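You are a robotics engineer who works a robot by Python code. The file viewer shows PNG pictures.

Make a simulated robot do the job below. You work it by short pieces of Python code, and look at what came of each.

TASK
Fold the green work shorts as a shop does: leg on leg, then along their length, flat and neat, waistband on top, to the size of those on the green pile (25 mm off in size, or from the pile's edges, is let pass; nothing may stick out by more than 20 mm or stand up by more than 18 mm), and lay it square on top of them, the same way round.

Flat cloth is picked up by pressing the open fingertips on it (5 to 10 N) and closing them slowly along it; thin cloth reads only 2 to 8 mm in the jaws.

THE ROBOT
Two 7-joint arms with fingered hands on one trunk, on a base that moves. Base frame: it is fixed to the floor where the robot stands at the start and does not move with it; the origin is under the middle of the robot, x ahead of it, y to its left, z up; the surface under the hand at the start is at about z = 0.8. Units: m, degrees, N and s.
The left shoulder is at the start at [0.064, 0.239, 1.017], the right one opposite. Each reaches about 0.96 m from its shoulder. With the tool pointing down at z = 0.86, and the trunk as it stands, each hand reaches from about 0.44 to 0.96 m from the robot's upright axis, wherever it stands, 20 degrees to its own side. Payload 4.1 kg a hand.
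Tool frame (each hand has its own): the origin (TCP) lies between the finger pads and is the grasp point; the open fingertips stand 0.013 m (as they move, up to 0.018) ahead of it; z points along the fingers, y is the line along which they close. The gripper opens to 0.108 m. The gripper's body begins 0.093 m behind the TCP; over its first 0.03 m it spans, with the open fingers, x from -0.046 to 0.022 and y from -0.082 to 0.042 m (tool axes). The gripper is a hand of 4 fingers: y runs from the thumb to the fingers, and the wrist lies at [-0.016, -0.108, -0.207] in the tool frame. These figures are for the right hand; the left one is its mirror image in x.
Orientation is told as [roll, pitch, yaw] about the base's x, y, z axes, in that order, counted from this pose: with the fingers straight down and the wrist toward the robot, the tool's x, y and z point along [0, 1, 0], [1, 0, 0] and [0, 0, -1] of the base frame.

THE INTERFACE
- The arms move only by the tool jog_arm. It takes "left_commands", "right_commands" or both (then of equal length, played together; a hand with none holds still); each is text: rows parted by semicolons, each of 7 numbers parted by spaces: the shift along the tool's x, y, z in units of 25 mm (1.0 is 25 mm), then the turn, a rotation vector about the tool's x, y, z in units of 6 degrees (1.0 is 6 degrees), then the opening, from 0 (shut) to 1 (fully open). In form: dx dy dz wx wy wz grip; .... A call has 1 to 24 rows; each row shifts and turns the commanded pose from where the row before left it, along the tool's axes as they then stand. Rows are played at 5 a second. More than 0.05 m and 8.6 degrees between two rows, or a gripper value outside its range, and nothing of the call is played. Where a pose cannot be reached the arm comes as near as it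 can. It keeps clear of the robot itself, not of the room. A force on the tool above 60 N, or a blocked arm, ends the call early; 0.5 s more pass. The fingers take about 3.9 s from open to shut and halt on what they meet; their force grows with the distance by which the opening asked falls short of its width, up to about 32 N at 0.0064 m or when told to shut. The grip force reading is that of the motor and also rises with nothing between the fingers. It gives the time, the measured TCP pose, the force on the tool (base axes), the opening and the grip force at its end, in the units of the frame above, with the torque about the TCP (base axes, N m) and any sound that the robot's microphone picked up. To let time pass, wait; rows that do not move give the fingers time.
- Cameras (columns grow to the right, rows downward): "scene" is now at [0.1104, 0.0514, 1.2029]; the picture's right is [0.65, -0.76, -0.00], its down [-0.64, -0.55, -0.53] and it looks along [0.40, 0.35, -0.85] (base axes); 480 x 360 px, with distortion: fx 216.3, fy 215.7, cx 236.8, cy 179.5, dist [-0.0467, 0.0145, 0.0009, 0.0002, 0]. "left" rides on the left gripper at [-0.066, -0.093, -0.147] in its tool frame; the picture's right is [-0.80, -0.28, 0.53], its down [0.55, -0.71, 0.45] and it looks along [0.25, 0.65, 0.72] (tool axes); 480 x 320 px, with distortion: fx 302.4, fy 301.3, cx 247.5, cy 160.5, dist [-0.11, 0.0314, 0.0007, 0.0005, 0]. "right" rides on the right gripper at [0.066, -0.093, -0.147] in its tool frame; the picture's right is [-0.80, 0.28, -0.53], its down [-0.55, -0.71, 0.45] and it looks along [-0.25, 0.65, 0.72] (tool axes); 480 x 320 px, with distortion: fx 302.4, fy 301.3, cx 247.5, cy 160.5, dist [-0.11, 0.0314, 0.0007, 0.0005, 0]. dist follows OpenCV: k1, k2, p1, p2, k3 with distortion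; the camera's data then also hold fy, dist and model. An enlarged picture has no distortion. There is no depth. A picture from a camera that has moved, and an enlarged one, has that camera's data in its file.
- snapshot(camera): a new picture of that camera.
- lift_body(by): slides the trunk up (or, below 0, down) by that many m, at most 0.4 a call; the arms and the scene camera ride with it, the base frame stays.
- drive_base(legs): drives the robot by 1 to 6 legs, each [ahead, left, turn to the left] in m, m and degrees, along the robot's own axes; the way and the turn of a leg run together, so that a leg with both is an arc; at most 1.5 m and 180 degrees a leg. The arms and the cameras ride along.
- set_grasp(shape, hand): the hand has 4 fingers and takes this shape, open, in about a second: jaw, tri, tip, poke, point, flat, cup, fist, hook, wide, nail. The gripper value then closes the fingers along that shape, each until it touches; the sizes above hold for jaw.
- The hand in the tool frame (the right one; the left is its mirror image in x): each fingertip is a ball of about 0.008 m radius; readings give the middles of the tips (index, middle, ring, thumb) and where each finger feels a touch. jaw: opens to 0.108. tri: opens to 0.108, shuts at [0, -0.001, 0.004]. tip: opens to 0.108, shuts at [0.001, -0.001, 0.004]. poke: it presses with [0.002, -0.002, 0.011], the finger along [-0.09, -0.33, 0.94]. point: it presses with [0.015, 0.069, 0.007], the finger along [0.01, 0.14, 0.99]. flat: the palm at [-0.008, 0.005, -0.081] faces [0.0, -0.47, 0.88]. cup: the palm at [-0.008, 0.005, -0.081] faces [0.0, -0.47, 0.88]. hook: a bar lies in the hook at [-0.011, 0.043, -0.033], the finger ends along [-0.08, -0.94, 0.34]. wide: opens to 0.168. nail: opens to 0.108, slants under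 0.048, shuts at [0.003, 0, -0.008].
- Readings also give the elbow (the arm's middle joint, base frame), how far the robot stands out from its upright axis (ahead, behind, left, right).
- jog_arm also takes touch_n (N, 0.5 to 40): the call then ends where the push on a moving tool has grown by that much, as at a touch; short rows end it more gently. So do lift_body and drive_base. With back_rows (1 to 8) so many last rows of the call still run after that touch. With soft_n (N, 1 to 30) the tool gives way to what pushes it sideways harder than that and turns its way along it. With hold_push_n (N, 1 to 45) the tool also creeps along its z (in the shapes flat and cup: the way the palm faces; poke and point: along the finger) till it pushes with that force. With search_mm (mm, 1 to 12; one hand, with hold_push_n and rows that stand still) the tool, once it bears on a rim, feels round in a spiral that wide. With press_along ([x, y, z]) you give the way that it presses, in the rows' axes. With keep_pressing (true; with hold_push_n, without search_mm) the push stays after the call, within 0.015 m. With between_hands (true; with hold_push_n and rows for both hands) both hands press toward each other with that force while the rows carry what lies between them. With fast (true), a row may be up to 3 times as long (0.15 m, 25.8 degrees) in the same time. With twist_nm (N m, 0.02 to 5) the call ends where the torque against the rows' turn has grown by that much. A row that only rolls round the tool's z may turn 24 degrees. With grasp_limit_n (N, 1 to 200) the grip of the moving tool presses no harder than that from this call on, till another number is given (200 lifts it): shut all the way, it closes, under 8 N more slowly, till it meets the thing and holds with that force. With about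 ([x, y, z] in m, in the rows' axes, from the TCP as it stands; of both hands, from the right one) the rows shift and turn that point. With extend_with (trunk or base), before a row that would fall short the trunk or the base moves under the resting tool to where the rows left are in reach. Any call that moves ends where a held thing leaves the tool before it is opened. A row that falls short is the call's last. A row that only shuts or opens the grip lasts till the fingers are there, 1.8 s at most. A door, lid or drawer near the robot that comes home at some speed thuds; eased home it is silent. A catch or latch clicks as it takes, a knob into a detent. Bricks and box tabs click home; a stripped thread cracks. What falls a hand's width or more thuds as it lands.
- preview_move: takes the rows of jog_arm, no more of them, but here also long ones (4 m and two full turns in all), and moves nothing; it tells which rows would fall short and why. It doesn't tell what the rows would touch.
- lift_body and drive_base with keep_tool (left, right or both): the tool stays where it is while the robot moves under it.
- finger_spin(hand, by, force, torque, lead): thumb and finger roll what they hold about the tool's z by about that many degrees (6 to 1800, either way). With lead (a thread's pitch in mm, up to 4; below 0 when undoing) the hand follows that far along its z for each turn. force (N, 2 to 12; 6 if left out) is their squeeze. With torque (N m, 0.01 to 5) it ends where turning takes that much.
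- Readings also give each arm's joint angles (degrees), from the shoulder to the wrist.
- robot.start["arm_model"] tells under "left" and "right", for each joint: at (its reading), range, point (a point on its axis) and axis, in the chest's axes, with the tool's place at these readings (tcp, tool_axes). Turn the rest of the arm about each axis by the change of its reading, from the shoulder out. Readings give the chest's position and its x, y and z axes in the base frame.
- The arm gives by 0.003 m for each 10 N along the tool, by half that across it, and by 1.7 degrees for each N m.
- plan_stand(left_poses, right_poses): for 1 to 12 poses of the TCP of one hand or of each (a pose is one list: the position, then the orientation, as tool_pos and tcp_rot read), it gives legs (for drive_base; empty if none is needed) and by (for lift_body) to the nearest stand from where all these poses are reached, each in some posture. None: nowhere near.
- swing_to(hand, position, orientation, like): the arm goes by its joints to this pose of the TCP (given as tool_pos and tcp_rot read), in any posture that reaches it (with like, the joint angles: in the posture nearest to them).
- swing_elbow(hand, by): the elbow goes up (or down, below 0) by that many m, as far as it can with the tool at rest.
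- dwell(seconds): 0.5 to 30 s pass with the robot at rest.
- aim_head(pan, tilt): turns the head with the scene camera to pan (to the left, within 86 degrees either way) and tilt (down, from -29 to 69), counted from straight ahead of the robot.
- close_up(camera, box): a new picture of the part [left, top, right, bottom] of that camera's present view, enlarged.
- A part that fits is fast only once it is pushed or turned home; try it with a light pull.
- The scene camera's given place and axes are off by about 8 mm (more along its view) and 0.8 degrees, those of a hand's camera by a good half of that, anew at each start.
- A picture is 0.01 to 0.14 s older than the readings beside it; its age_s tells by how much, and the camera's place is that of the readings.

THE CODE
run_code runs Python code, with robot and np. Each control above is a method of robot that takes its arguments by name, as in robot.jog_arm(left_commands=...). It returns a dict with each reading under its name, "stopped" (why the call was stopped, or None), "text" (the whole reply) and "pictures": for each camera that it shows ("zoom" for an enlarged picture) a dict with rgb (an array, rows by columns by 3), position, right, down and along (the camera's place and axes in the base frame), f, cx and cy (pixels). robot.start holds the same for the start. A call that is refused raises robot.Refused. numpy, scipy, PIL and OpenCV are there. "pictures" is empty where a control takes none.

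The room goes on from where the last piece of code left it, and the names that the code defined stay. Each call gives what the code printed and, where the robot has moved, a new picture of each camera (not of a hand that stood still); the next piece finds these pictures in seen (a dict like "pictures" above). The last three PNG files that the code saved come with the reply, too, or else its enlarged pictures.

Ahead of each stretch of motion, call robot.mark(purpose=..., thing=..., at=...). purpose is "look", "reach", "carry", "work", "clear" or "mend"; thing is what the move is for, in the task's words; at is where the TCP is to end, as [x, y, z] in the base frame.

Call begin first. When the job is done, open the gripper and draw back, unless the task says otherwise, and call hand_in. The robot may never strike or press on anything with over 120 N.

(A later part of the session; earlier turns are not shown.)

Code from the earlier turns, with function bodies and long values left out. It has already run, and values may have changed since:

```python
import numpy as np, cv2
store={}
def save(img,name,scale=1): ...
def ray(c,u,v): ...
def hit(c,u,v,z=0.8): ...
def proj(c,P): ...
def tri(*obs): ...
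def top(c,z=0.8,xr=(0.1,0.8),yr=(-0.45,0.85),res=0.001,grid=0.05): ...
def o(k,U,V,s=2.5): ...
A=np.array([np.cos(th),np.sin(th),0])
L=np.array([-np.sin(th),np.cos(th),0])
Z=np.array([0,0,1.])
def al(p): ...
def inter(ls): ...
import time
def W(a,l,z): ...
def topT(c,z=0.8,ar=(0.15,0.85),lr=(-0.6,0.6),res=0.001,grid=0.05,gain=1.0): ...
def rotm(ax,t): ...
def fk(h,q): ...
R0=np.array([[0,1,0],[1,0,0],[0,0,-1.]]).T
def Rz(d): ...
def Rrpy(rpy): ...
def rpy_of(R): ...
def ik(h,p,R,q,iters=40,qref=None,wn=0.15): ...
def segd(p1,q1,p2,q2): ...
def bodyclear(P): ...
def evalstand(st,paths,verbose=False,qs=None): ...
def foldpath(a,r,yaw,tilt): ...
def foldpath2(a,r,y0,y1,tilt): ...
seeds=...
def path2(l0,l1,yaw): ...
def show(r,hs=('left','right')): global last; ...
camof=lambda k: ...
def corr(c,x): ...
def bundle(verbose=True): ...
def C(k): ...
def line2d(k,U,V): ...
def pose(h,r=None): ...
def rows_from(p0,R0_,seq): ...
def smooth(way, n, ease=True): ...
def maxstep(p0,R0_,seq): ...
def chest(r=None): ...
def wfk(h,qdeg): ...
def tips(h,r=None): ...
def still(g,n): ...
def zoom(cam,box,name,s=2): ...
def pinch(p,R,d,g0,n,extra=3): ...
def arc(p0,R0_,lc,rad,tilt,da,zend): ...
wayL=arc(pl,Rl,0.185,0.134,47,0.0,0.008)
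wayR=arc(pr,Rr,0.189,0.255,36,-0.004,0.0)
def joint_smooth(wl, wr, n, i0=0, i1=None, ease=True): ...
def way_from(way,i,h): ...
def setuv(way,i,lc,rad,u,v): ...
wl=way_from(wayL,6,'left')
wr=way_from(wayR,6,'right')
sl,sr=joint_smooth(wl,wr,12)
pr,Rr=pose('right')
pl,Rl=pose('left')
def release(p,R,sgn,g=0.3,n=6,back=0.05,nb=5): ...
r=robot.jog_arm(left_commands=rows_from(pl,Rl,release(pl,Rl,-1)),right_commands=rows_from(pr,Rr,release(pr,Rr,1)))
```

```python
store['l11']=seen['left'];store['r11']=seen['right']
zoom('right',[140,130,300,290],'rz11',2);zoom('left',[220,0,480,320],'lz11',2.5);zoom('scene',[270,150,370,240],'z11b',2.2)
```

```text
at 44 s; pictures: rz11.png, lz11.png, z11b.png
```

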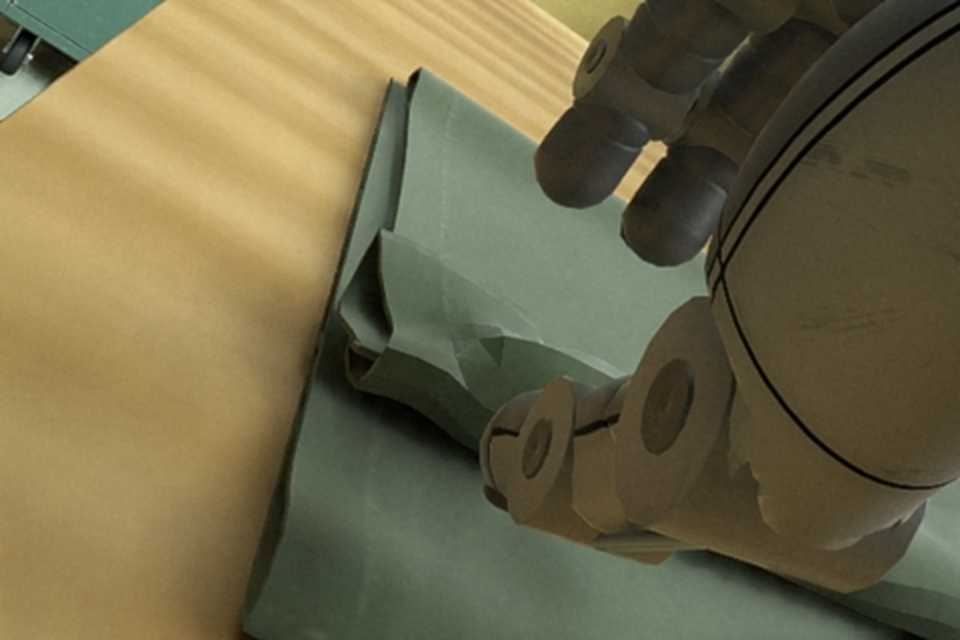

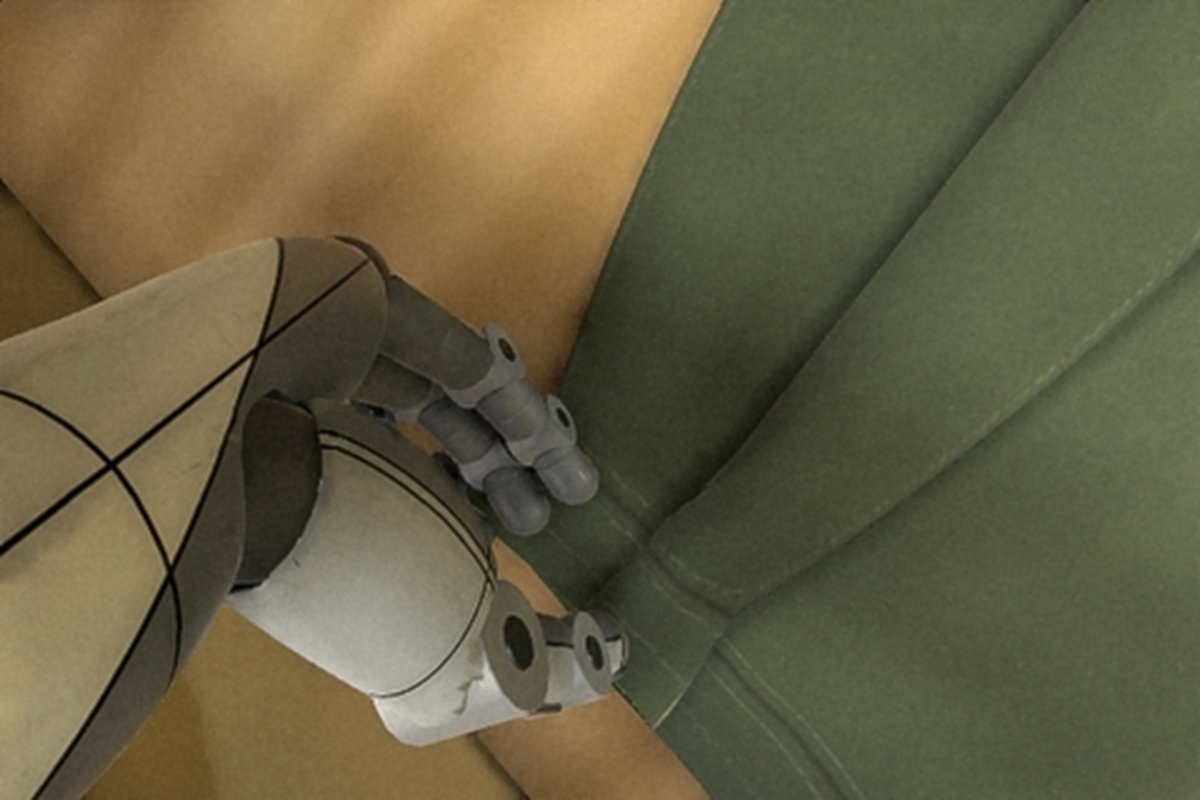

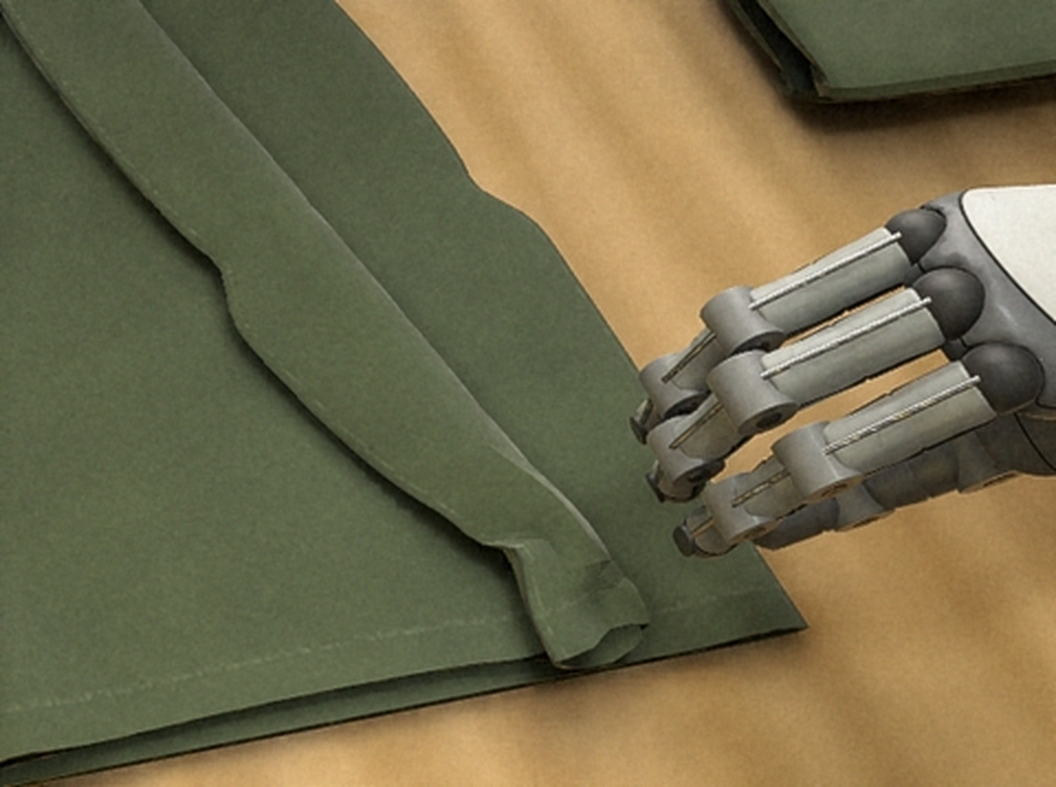

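```python
pr,Rr=pose('right');pl,Rl=pose('left')
RLs=Rz(-70)@R0; RRs=Rz(112)@R0
aL,aR=0.565,0.365
wl=[(pl,Rl,.3),(W(0.62,0.05,0.865),rotm(A,np.radians(18))@RLs,.12),(W(aL,0.064,0.84),RLs,.05),(W(aL,0.064,0.8205),RLs,.05)]
wr=[(pr,Rr,.3),(W(0.33,-0.02,0.865),rotm(A,np.radians(14))@RRs,.12),(W(aR,0.014,0.84),RRs,.05),(W(aR,0.014,0.8205),RRs,.05)]
sl,sr=joint_smooth(wl,wr,14)
print(maxstep(pl,Rl,sl),maxstep(pr,Rr,sr))
pv=robot.preview_move(left_commands=rows_from(pl,Rl,sl),right_commands=rows_from(pr,Rr,sr))['text'];print(pv)
if pv.startswith('every row'):
    robot.mark(purpose='reach',thing='turned-back side edge of the top leg of the shorts',at=list(wr[-1][0]))
    r=robot.jog_arm(left_commands=rows_from(pl,Rl,sl),right_commands=rows_from(pr,Rr,sr));show(r)
    print([al(t).round(4) for t in tips('left')],[al(t).round(4) for t in tips('right')])
    zoom('right',[150,100,350,300],'rz12');zoom('left',[150,120,350,320],'lz12')
```

```text
(np.float64(0.018143498946483545), np.float64(4.649032467848387)) (np.float64(0.016212183248822305), np.float64(3.8905318673786637))
every row is in reach
left fingertips at the last pose, as now bent (base frame): [[0.526, 0.192, 0.816], [0.543, 0.198, 0.816], [0.559, 0.204, 0.82], [0.519, 0.241, 0.817]]
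right fingertips at the last pose, as now bent (base frame): [[0.33, 0.134, 0.817], [0.347, 0.141, 0.817], [0.363, 0.148, 0.82], [0.358, 0.093, 0.818]]
t 48.4 stopped None base [-0.1311, 0.2721, -19.2] chest [-0.1253, 0.267, 1.1552]
  left alz [0.5646 0.0644 0.82  ] rpy [0.0, 0.2, -69.8] F [0.9, 0.3, 1.2] w 0.007 gf 0.1 
     q [36.3, 43.1, -36.1, 110.4, 57.0, -70.2, 2.8] elb [0.469 0.492 0.947]
  right alz [0.3653 0.0147 0.8211] rpy [-0.1, -0.3, 112.1] F [0.1, 2.2, 1.2] w 0.0043 gf 0.1 
     q [70.6, 37.8, -73.6, 105.4, 108.4, -64.1, -58.9] elb [ 0.098 -0.263  1.092]
[array([0.5561, 0.0542, 0.8174]), array([0.5754, 0.0553, 0.8163]), array([0.5926, 0.0557, 0.82  ]), array([0.5625, 0.0758, 0.8169])] [array([0.3561, 0.0238, 0.8168]), array([0.3745, 0.026 , 0.816 ]), array([0.391 , 0.0289, 0.8203]), array([0.3657, 0.0042, 0.8185])]
at 48 s; pictures: scene, right, left, rz12.png, lz12.png
```

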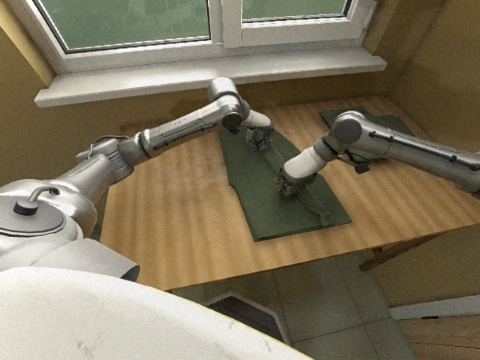

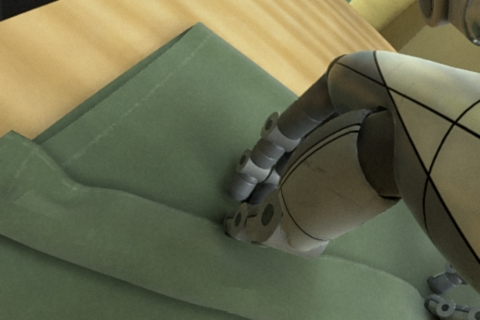

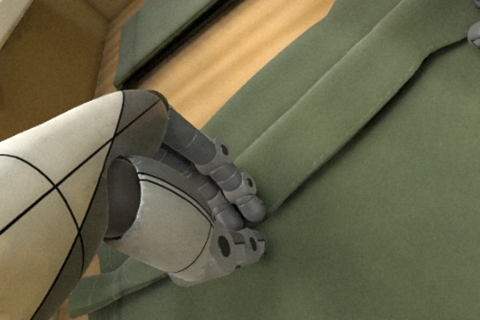

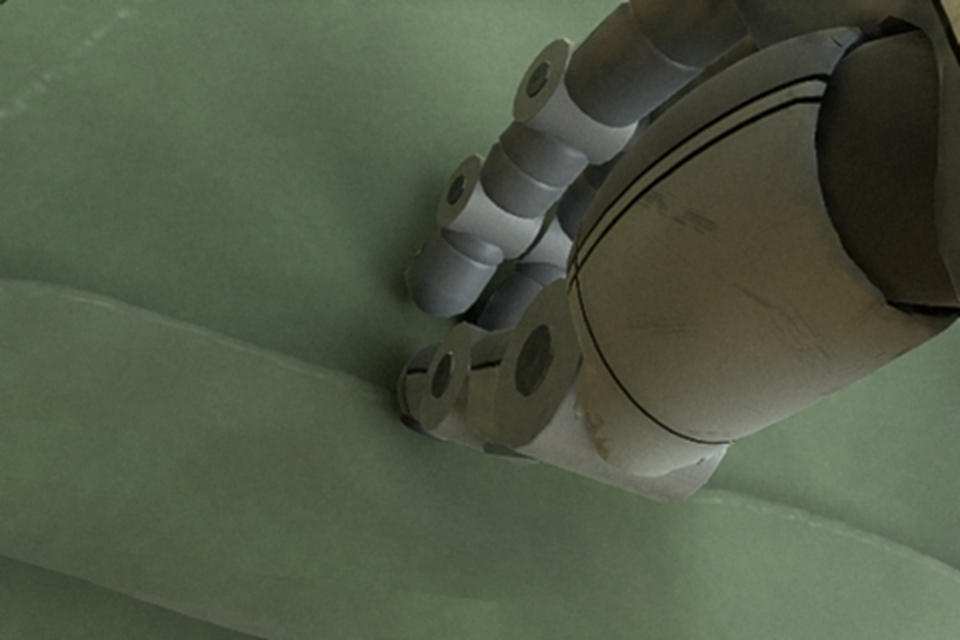

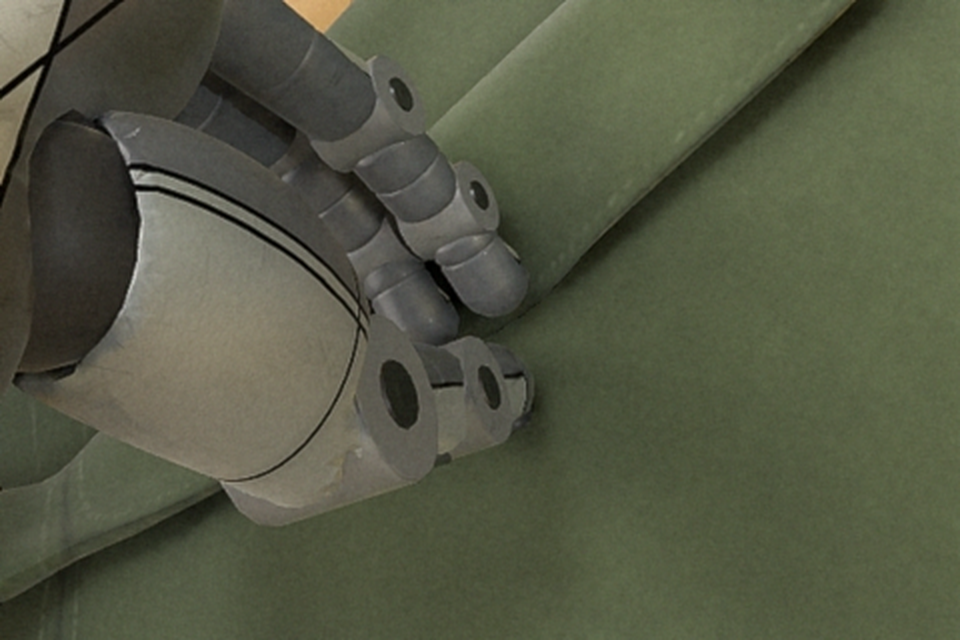

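```python
dsw=0.22*A-0.975*L
def line(h,d,n,g,R1=None,z=None):
    p,R=pose(h);p1=p+d
    if z is not None:p1[2]=z
    return rows_from(p,R,smooth([(p,R,g),(p1,R if R1 is None else R1,g)],n))
robot.mark(purpose='work',thing='brush the side edge of the top leg out flat',at=list(pose('right')[0]+dsw*0.13))
r=robot.jog_arm(left_commands=line('left',dsw*0.045,7,.05),right_commands=line('right',dsw*0.055,7,.05));show(r)
zoom('scene',[185,85,385,262],'z13',2.2)
```

```text
t 50.3 stopped None base [-0.1311, 0.2721, -19.2] chest [-0.1253, 0.2667, 1.1552]
  left alz [0.5739 0.0201 0.8205] rpy [0.0, 0.3, -69.8] F [2.3, 1.9, -1.6] w 0.0059 gf 0.1 
     q [41.3, 38.4, -38.3, 103.3, 56.1, -69.9, 2.2] elb [0.476 0.447 0.95 ]
  right alz [ 0.3775 -0.0397  0.8213] rpy [-0.1, -0.4, 112.1] F [-2.2, 2.2, 0.1] w 0.0047 gf 0.1 
     q [69.8, 39.6, -71.1, 98.4, 112.0, -69.2, -67.2] elb [ 0.087 -0.27   1.093]
at 50 s; pictures: scene, right, left, z13.png
```

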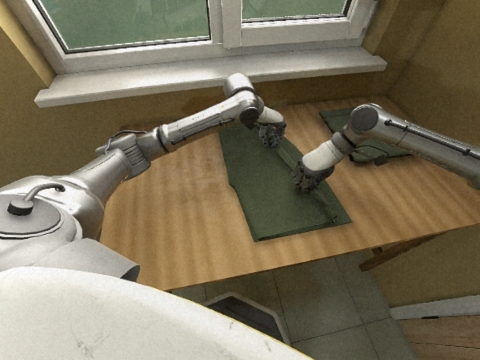

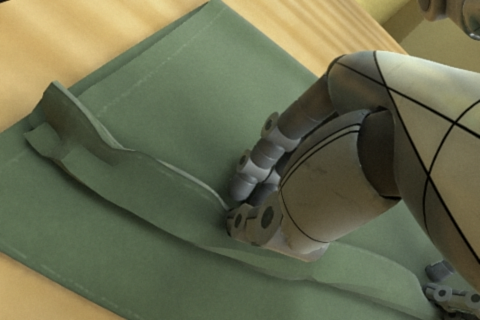

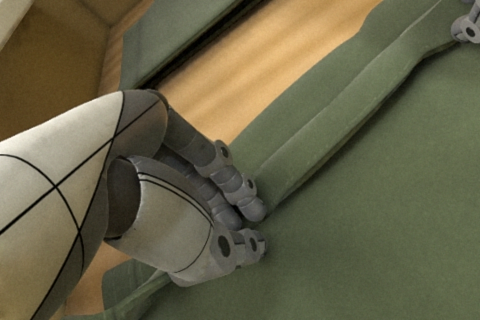

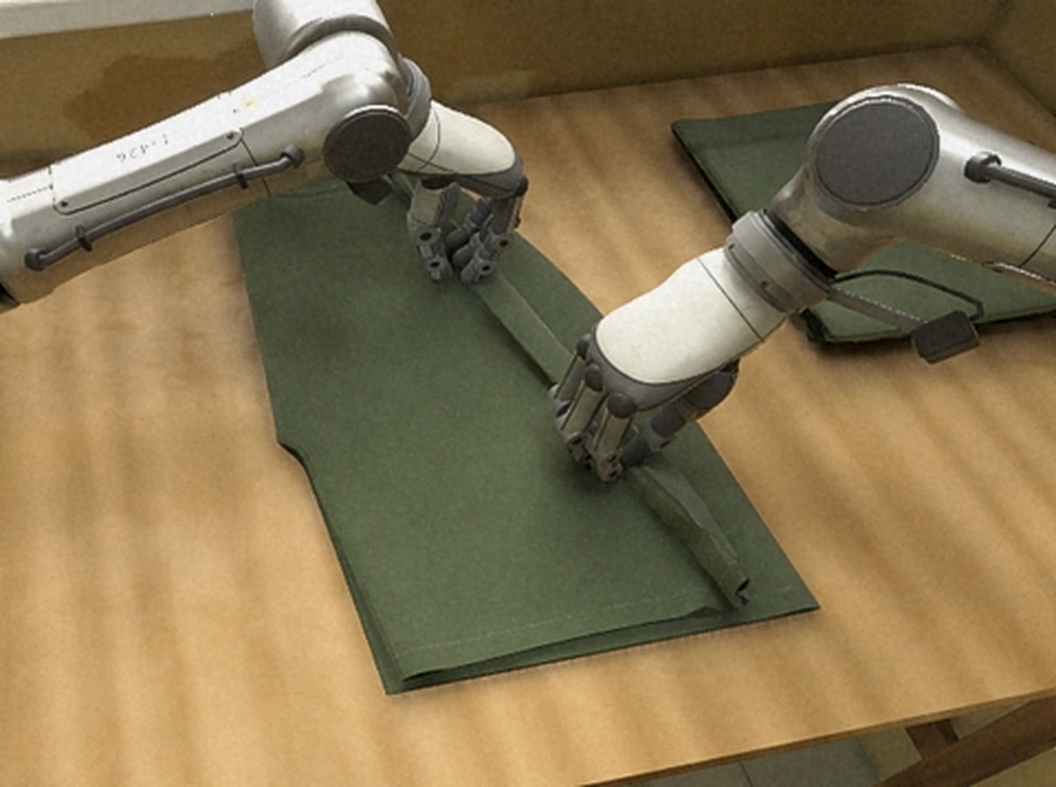

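```python
pr,Rr=pose('right');pl,Rl=pose('left')
wl=[(pl,Rl,.05),(W(0.578,-0.035,0.8215),Rl,.05),(W(0.58,-0.07,0.826),Rl,.05),(W(0.58,-0.085,0.845),Rl,.05)]
wr=[(pr,Rr,.05),(W(0.374,-0.095,0.8215),Rr,.05),(W(0.372,-0.13,0.826),Rr,.05),(W(0.372,-0.145,0.845),Rr,.05)]
sl,sr=joint_smooth(wl,wr,13)
r=robot.jog_arm(left_commands=rows_from(pl,Rl,sl),right_commands=rows_from(pr,Rr,sr));show(r)
zoom('scene',[185,85,385,262],'z14',2.2)
save(topT(C('z14'),z=0.808,gain=1.3,ar=(0.2,0.8),lr=(-0.25,0.3),res=0.0006,grid=0.05),'t14.png')
```

```text
t 53.7 stopped stopped in row 10 (right hand): the held thing left the tool; the commanded pose is now the measured one base [-0.1311, 0.2721, -19.2] chest [-0.1248, 0.2657, 1.1559]
  left alz [ 0.5799 -0.0683  0.8259] rpy [0.0, 0.3, -69.8] F [1.0, 0.7, -0.9] w 0.0051 gf 0.0 
     q [50.3, 28.9, -41.8, 88.9, 54.8, -68.3, 1.2] elb [0.476 0.361 0.966]
  right alz [ 0.3717 -0.1282  0.8253] rpy [-0.1, -0.3, 112.1] F [0.0, 2.1, -1.3] w 0.0043 gf 0.1 
     q [69.5, 44.2, -69.6, 90.2, 116.8, -75.7, -78.6] elb [ 0.063 -0.287  1.105]
at 54 s; pictures: scene, right, left, z14.png, t14.png
```

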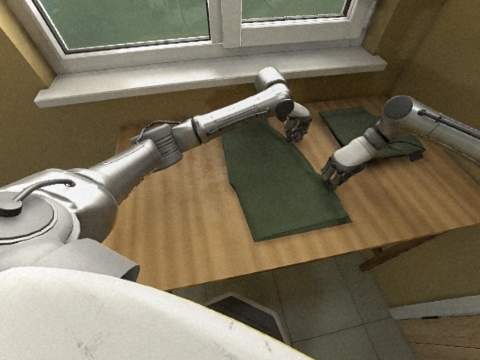

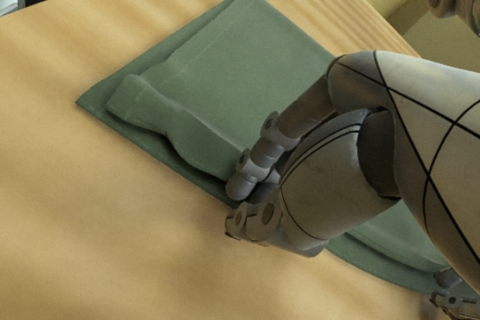

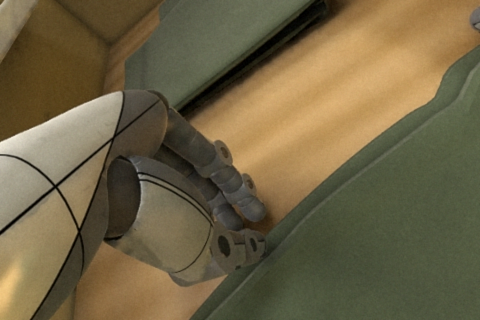

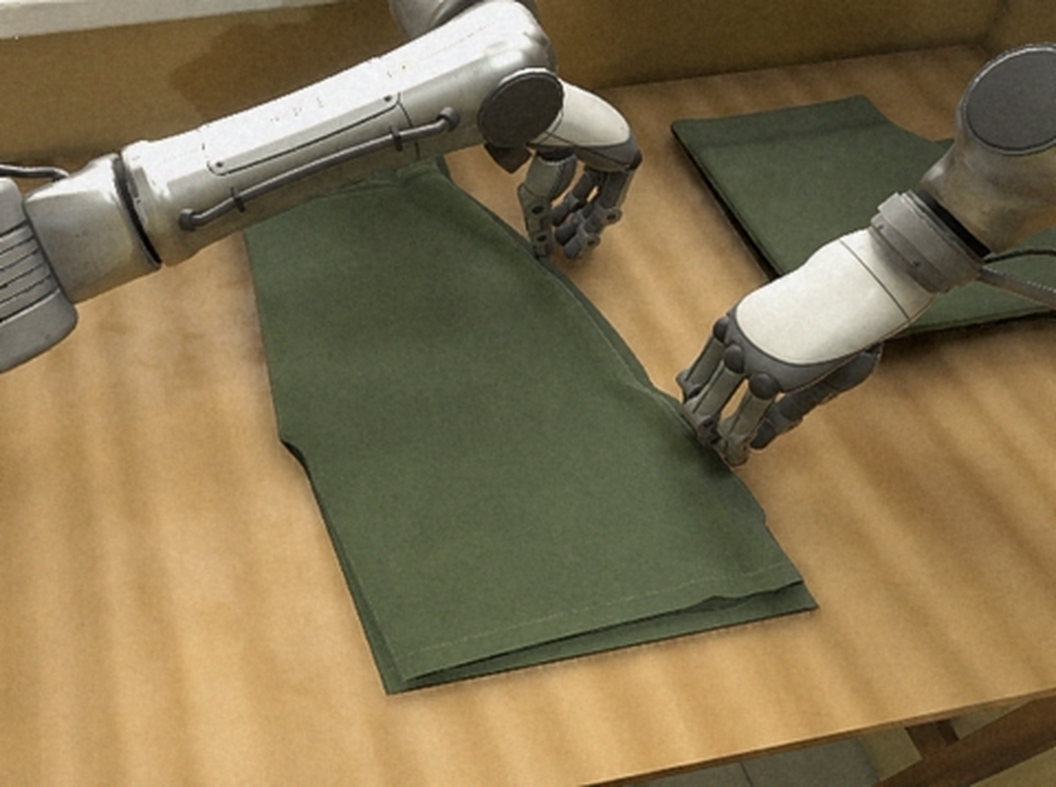

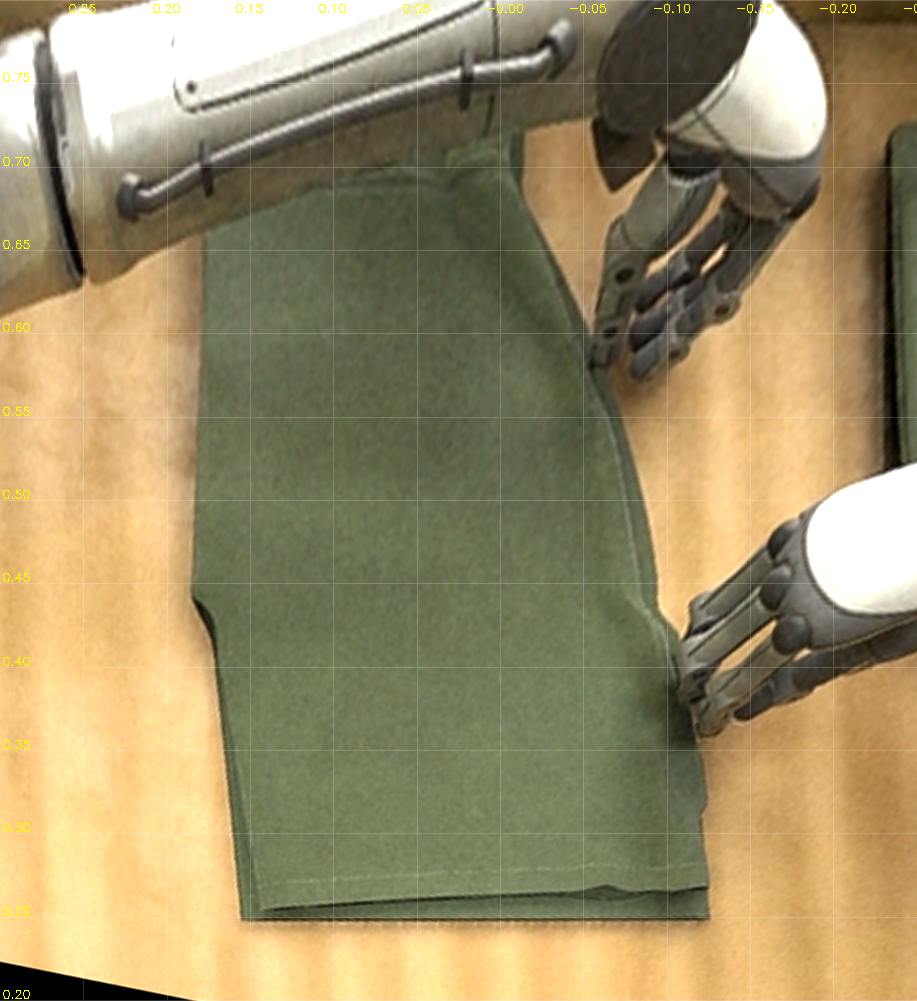

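```python
store['l14']=seen['left'];store['r14']=seen['right']
zoom('right',[60,0,300,220],'rz14',2.3);zoom('left',[170,20,480,320],'lz14',2.3);zoom('scene',[275,150,375,240],'z14b',2.2)
```

```text
at 54 s; pictures: rz14.png, lz14.png, z14b.png
```

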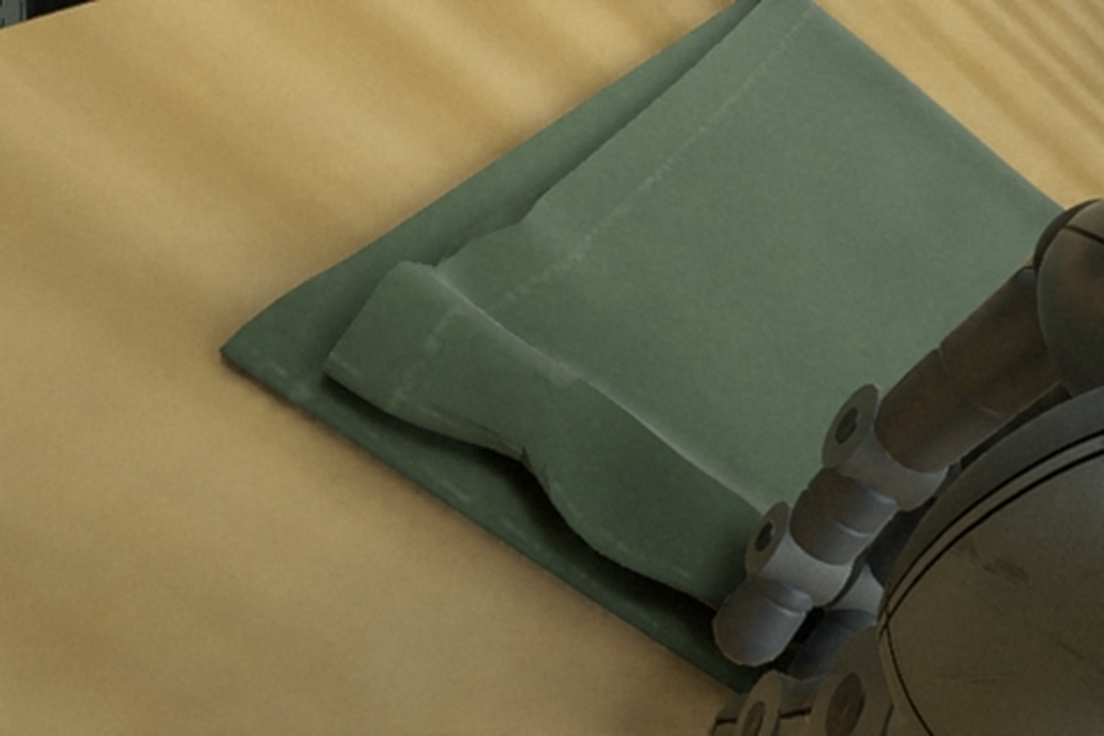

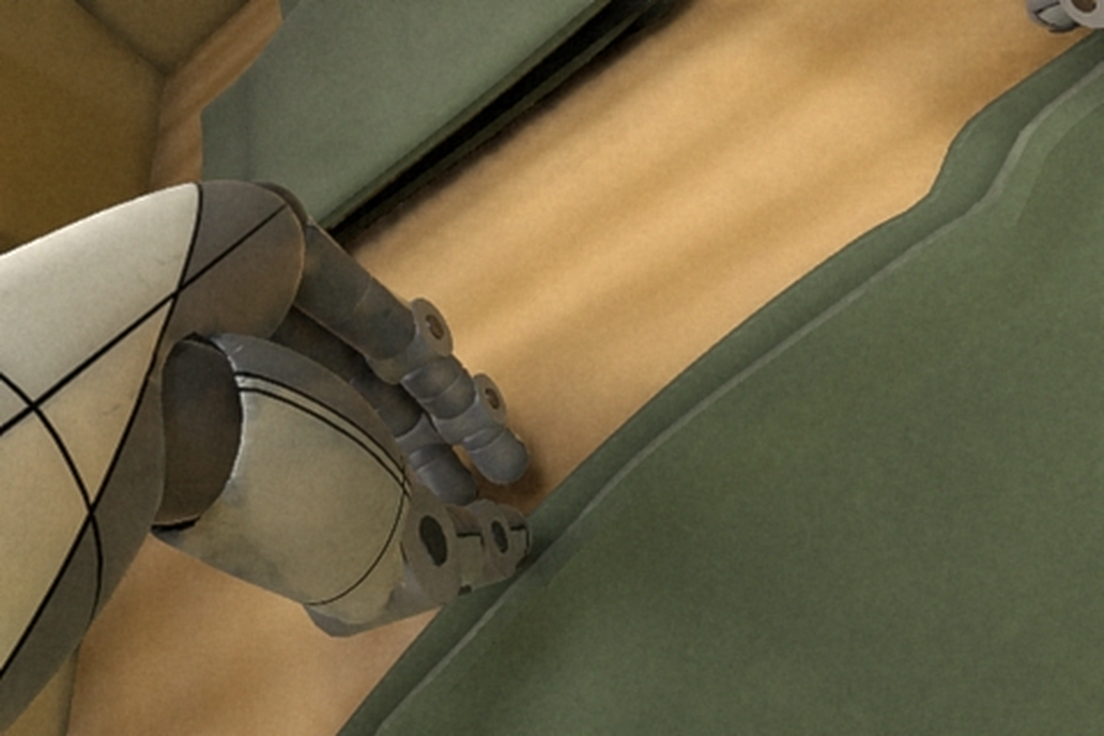

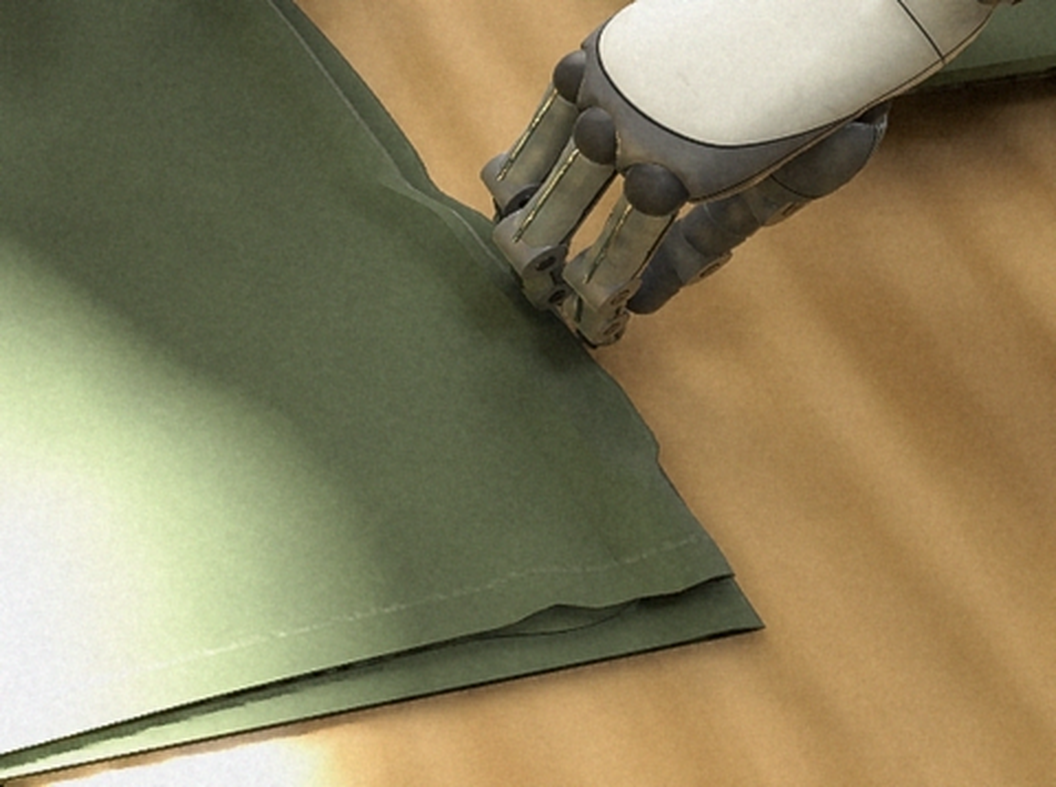

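```python
pr,Rr=pose('right');pl,Rl=pose('left')
wl=[(pl,Rl,.05),(W(0.57,-0.06,0.88),Rl,.15),(W(0.50,0.12,0.97),Rz(-45)@R0,.4),(W(0.50,0.33,1.0),Rz(-25)@R0,.5)]
wr=[(pr,Rr,.05),(W(0.372,-0.13,0.845),Rr,.05),(W(0.372,-0.115,0.855),Rr,.05),(W(0.372,-0.10,0.855),Rr,.05)]
sl,sr=joint_smooth(wl,wr,16);print(maxstep(pl,Rl,sl))
pv=robot.preview_move(left_commands=rows_from(pl,Rl,sl),right_commands=rows_from(pr,Rr,sr))['text'];print(pv)
if pv.startswith('every row'):
    robot.mark(purpose='clear',thing='side edge of the shorts',at=list(wl[-1][0]))
    r=robot.jog_arm(left_commands=rows_from(pl,Rl,sl),right_commands=rows_from(pr,Rr,sr));show(r)
    zoom('scene',[185,85,385,262],'z15',2.2)
    save(topT(C('z15'),z=0.808,gain=1.3,ar=(0.2,0.8),lr=(-0.25,0.3),res=0.0006,grid=0.05),'t15.png')
    store['l15']=robot.snapshot(camera='left')['pictures']['left'];store['r15']=robot.snapshot(camera='right')['pictures']['right']
    zoom('scene',[205,100,305,160],'z15b',2.2)
```

```text
(np.float64(0.04384983409958515), np.float64(4.478870392397375))
left hand would fall short: row 11, 12, 13, 14, 15, 16 (row 11: joint 4, 6 at its end (1 is at the shoulder); short by 0.018 m and 2.0 degrees; another posture of the arm reaches the last pose; with extend_with the robot looks for a place from which the rows are in reach)
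left fingertips at the last pose, as now bent (base frame): [[0.394, 0.443, 0.995], [0.402, 0.461, 0.996], [0.41, 0.476, 1.0], [0.379, 0.459, 0.997]]
right fingertips at the last pose, as now bent (base frame): [[0.373, 0.013, 0.851], [0.39, 0.021, 0.851], [0.406, 0.028, 0.854], [0.388, -0.003, 0.851]]
at 54 s; pictures: scene
```

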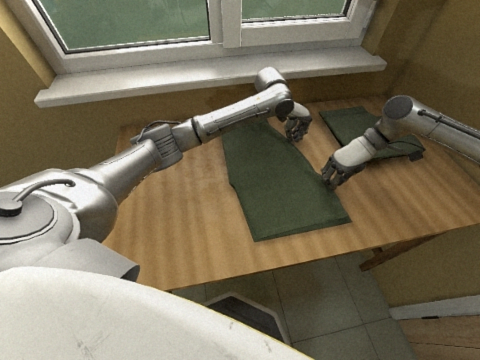

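```python
def H(k,U,V,z,s=2.5):
    c,u,v=o(k,U,V,s);return al(hit(C(k),u,v,z))
print(H('zp3',700,110,.799),H('zp3',1200,578,.799),H('s1',1030,432,.799),H('s3',1200,470,.799))
def Rh(h,t,roll,yaw=16): return rotm(L,np.radians(-t))@rotm(A,np.radians(-roll))@Rz(yaw)@R0   # roll>0: wrist to the left
print(al(Rh('left',0,12)[:,2]))
def path3(h,l0,l1,roll,yaw):
    P=[(0.458,l0,0.818,0),(0.47,l0,0.97,8),(0.50,l0-0.03,1.12,20),(0.58,(l0+l1)/2,1.14,30),(0.69,l1,1.11,38),(0.56,l1,1.02,38),(0.48,l1,0.93,38),(0.46,l1,0.855,38)]
    return [(W(a,l,z),Rh(h,t,roll,yaw)) for a,l,z,t in P]
def wallinfo(st,Q):
    a,l,hd,dz=st;Rc=Rz(hd);c=W(a,l,1.0155+dz);m=[]
    for q in Q:
        _,_,pts,axs=fk('right',q);pts=pts@Rc.T+c;ax5=Rc@axs[4];fa=pts[4]+ax5*((pts[5]-pts[4])@ax5)
        u=(pts[5]-fa)/np.linalg.norm(pts[5]-fa)
        m.append([pts[3]@L,fa@L,(pts[5]+u*0.05)@L])
    return np.min(m,0)
t0=time.time();rr=[]
P3={'left':path3('left',0.148,-0.261,12,12),'right':path3('right',-0.048,-0.457,0,16)}
for a in [-0.2,-0.14,-0.08]:
    for l in [-0.05,0.02,0.09,0.16]:
        for hd in [-20,-10,0,10]:
            for dz in [0.14,0.24,0.34]:
                st=(a,l,hd,dz)
                out,dd=evalstand(st,P3,qs={'left':seeds['left'][1],'right':seeds['right'][1]})
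                e=max(out[h]['err'] for h in out)
                if e<0.01:
                    rr.append((round(min(out[h]['marg'] for h in out)),round(float(e),3),st,round(float(min(out[h]['bc'] for h in out)),2),round(float(min(out[h]['ez'] for h in out)),2),round(float(dd),2),wallinfo(st,out['right']['Q']).round(2)))
rr.sort(key=lambda x:-x[0])
for x in rr[:40]:print(x)
print(time.time()-t0)
```

```text
[ 0.7911 -0.6036  0.799 ] [ 0.4551 -0.6058  0.799 ] [ 0.1822 -0.5868  0.799 ] [ 0.2756 -0.5984  0.799 ]
[-0.     -0.2079 -0.9781]
(20, 0.0, (-0.2, -0.05, 10, 0.24), 0.09, 0.96, 0.2, array([-0.6 , -0.46, -0.49]))
(20, 0.0, (-0.2, -0.05, 10, 0.34), 0.07, 1.01, 0.2, array([-0.54, -0.45, -0.5 ]))
(19, 0.0, (-0.2, -0.05, 10, 0.14), 0.12, 0.89, 0.2, array([-0.63, -0.46, -0.5 ]))
(19, 0.0, (-0.2, 0.02, 0, 0.34), 0.08, 1.03, 0.2, array([-0.46, -0.43, -0.51]))
(19, 0.0, (-0.2, 0.02, 10, 0.14), 0.11, 0.93, 0.2, array([-0.57, -0.46, -0.5 ]))
(18, 0.0, (-0.2, -0.05, 0, 0.34), 0.09, 1.01, 0.2, array([-0.52, -0.45, -0.5 ]))
(14, 0.0, (-0.2, 0.02, 0, 0.24), 0.1, 0.96, 0.2, array([-0.52, -0.44, -0.51]))
(14, 0.0, (-0.2, 0.02, 10, 0.24), 0.09, 0.97, 0.2, array([-0.54, -0.45, -0.5 ]))
(14, 0.0, (-0.2, 0.09, 0, 0.14), 0.12, 0.93, 0.2, array([-0.49, -0.43, -0.52]))
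(14, 0.0, (-0.14, -0.05, 10, 0.34), 0.06, 1.0, 0.2, array([-0.56, -0.45, -0.5 ]))
(13, 0.0, (-0.2, -0.05, 0, 0.14), 0.12, 0.85, 0.2, array([-0.61, -0.45, -0.5 ]))
(13, 0.0, (-0.2, -0.05, 0, 0.24), 0.11, 0.93, 0.2, array([-0.57, -0.45, -0.5 ]))
(12, 0.0, (-0.2, 0.02, 0, 0.14), 0.12, 0.88, 0.2, array([-0.56, -0.45, -0.51]))
(12, 0.0, (-0.14, 0.02, 10, 0.34), 0.05, 1.02, 0.2, array([-0.51, -0.44, -0.5 ]))
(11, 0.0, (-0.14, 0.09, 10, 0.14), 0.1, 0.95, 0.2, array([-0.53, -0.46, -0.5 ]))
(10, 0.0, (-0.2, -0.05, -10, 0.24), 0.12, 0.91, 0.2, array([-0.54, -0.44, -0.51]))
(10, 0.0, (-0.14, 0.02, 10, 0.24), 0.07, 0.96, 0.2, array([-0.57, -0.46, -0.49]))
(10, 0.0, (-0.14, 0.09, 0, 0.34), 0.06, 1.04, 0.2, array([-0.44, -0.43, -0.51]))
(9, 0.0, (-0.14, -0.05, 0, 0.34), 0.09, 1.0, 0.2, array([-0.55, -0.45, -0.5 ]))
(9, 0.0, (-0.14, -0.05, 10, 0.24), 0.08, 0.93, 0.2, array([-0.63, -0.47, -0.48]))
(9, 0.0, (-0.14, 0.02, 0, 0.34), 0.06, 1.02, 0.2, array([-0.5 , -0.44, -0.5 ]))
(8, 0.0, (-0.14, -0.05, 10, 0.14), 0.1, 0.86, 0.2, array([-0.66, -0.47, -0.49]))
(8, 0.0, (-0.14, 0.02, 10, 0.14), 0.1, 0.89, 0.2, array([-0.59, -0.47, -0.49]))
(8, 0.0, (-0.14, 0.09, 10, 0.24), 0.08, 0.99, 0.2, array([-0.5 , -0.45, -0.5 ]))
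(7, 0.002, (-0.2, 0.09, 0, 0.24), 0.09, 1.0, 0.2, array([-0.46, -0.45, -0.51]))
(7, 0.001, (-0.14, 0.16, 0, 0.14), 0.11, 0.96, 0.2, array([-0.45, -0.43, -0.52]))
(6, 0.004, (-0.14, 0.09, -10, 0.34), 0.07, 1.04, 0.2, array([-0.41, -0.43, -0.52]))
(6, 0.0, (-0.14, 0.09, 0, 0.24), 0.08, 0.98, 0.2, array([-0.49, -0.44, -0.51]))
(6, 0.0, (-0.08, 0.02, 10, 0.34), 0.03, 1.02, 0.2, array([-0.51, -0.43, -0.51]))
(6, 0.0, (-0.08, 0.16, -10, 0.34), 0.06, 1.0, 0.2, array([-0.4 , -0.43, -0.52]))
(5, 0.0, (-0.14, -0.05, -10, 0.34), 0.09, 0.99, 0.2, array([-0.53, -0.45, -0.5 ]))
(4, 0.0, (-0.14, 0.02, -10, 0.34), 0.08, 1.01, 0.2, array([-0.47, -0.44, -0.51]))
(4, 0.0, (-0.08, -0.05, 10, 0.34), 0.06, 1.0, 0.2, array([-0.55, -0.44, -0.5 ]))
(4, 0.0, (-0.08, 0.09, 0, 0.34), 0.04, 1.03, 0.2, array([-0.46, -0.43, -0.51]))
(3, 0.0, (-0.14, -0.05, 0, 0.14), 0.1, 0.83, 0.2, array([-0.64, -0.46, -0.49]))
(3, 0.0, (-0.14, -0.05, 0, 0.24), 0.1, 0.91, 0.2, array([-0.61, -0.46, -0.49]))
(3, 0.0, (-0.14, 0.02, 0, 0.24), 0.08, 0.94, 0.2, array([-0.55, -0.45, -0.5 ]))
(3, 0.0, (-0.14, 0.09, 0, 0.14), 0.1, 0.9, 0.2, array([-0.51, -0.44, -0.51]))
(3, 0.0, (-0.08, 0.09, 10, 0.24), 0.06, 0.97, 0.2, array([-0.52, -0.46, -0.49]))
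(2, 0.0, (-0.14, 0.02, 0, 0.14), 0.09, 0.86, 0.2, array([-0.58, -0.45, -0.5 ]))
10.060056447982788
at 54 s; pictures: none, as the robot has not moved
```

```python
pr,Rr=pose('right');pl,Rl=pose('left')
wl=[(pl,Rl,.05),(W(0.58,-0.055,0.875),Rl,.15),(W(0.60,0.12,0.93),Rz(-50)@R0,.4),(W(0.61,0.30,0.94),Rz(-25)@R0,.55)]
wr=[(pr,Rr,.05),(W(0.372,-0.13,0.845),Rr,.05),(W(0.372,-0.115,0.855),Rr,.05),(W(0.372,-0.10,0.855),Rr,.05)]
sl,sr=joint_smooth(wl,wr,16);print(maxstep(pl,Rl,sl))
pv=robot.preview_move(left_commands=rows_from(pl,Rl,sl),right_commands=rows_from(pr,Rr,sr))['text'];print(pv)
if pv.startswith('every row'):
    robot.mark(purpose='clear',thing='side edge of the shorts',at=list(wl[-1][0]))
    r=robot.jog_arm(left_commands=rows_from(pl,Rl,sl),right_commands=rows_from(pr,Rr,sr));show(r)
    zoom('scene',[185,85,385,262],'z15',2.2)
    save(topT(C('z15'),z=0.808,gain=1.3,ar=(0.2,0.8),lr=(-0.25,0.3),res=0.0006,grid=0.05),'t15.png')
    store['l15']=robot.snapshot(camera='left')['pictures']['left'];store['r15']=robot.snapshot(camera='right')['pictures']['right']
    zoom('scene',[205,100,305,160],'z15b',2.2)
```

```text
(np.float64(0.03827465486549383), np.float64(4.500899918538466))
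every row is in reach
left fingertips at the last pose, as now bent (base frame): [[0.508, 0.445, 0.935], [0.516, 0.462, 0.936], [0.524, 0.477, 0.94], [0.493, 0.461, 0.937]]
right fingertips at the last pose, as now bent (base frame): [[0.373, 0.013, 0.851], [0.39, 0.021, 0.851], [0.406, 0.028, 0.854], [0.388, -0.003, 0.851]]
t 57.4 stopped None base [-0.131, 0.2721, -19.2] chest [-0.1257, 0.2677, 1.1562]
  left alz [0.6104 0.3014 0.9394] rpy [-0.1, 0.0, -24.8] F [0.1, -1.0, 0.1] w 0.0569 gf 0.1 
     q [13.3, 64.5, -5.4, 134.0, 52.5, -84.3, 39.8] elb [0.417 0.673 1.003]
  right alz [ 0.3725 -0.0995  0.8551] rpy [-0.1, -0.3, 112.1] F [0.2, -1.2, -1.1] w 0.0043 gf 0.0 
     q [71.2, 44.4, -68.4, 94.8, 117.1, -75.2, -73.1] elb [ 0.067 -0.286  1.116]
at 57 s; pictures: scene, right, left, z15.png, t15.png, z15b.png
```

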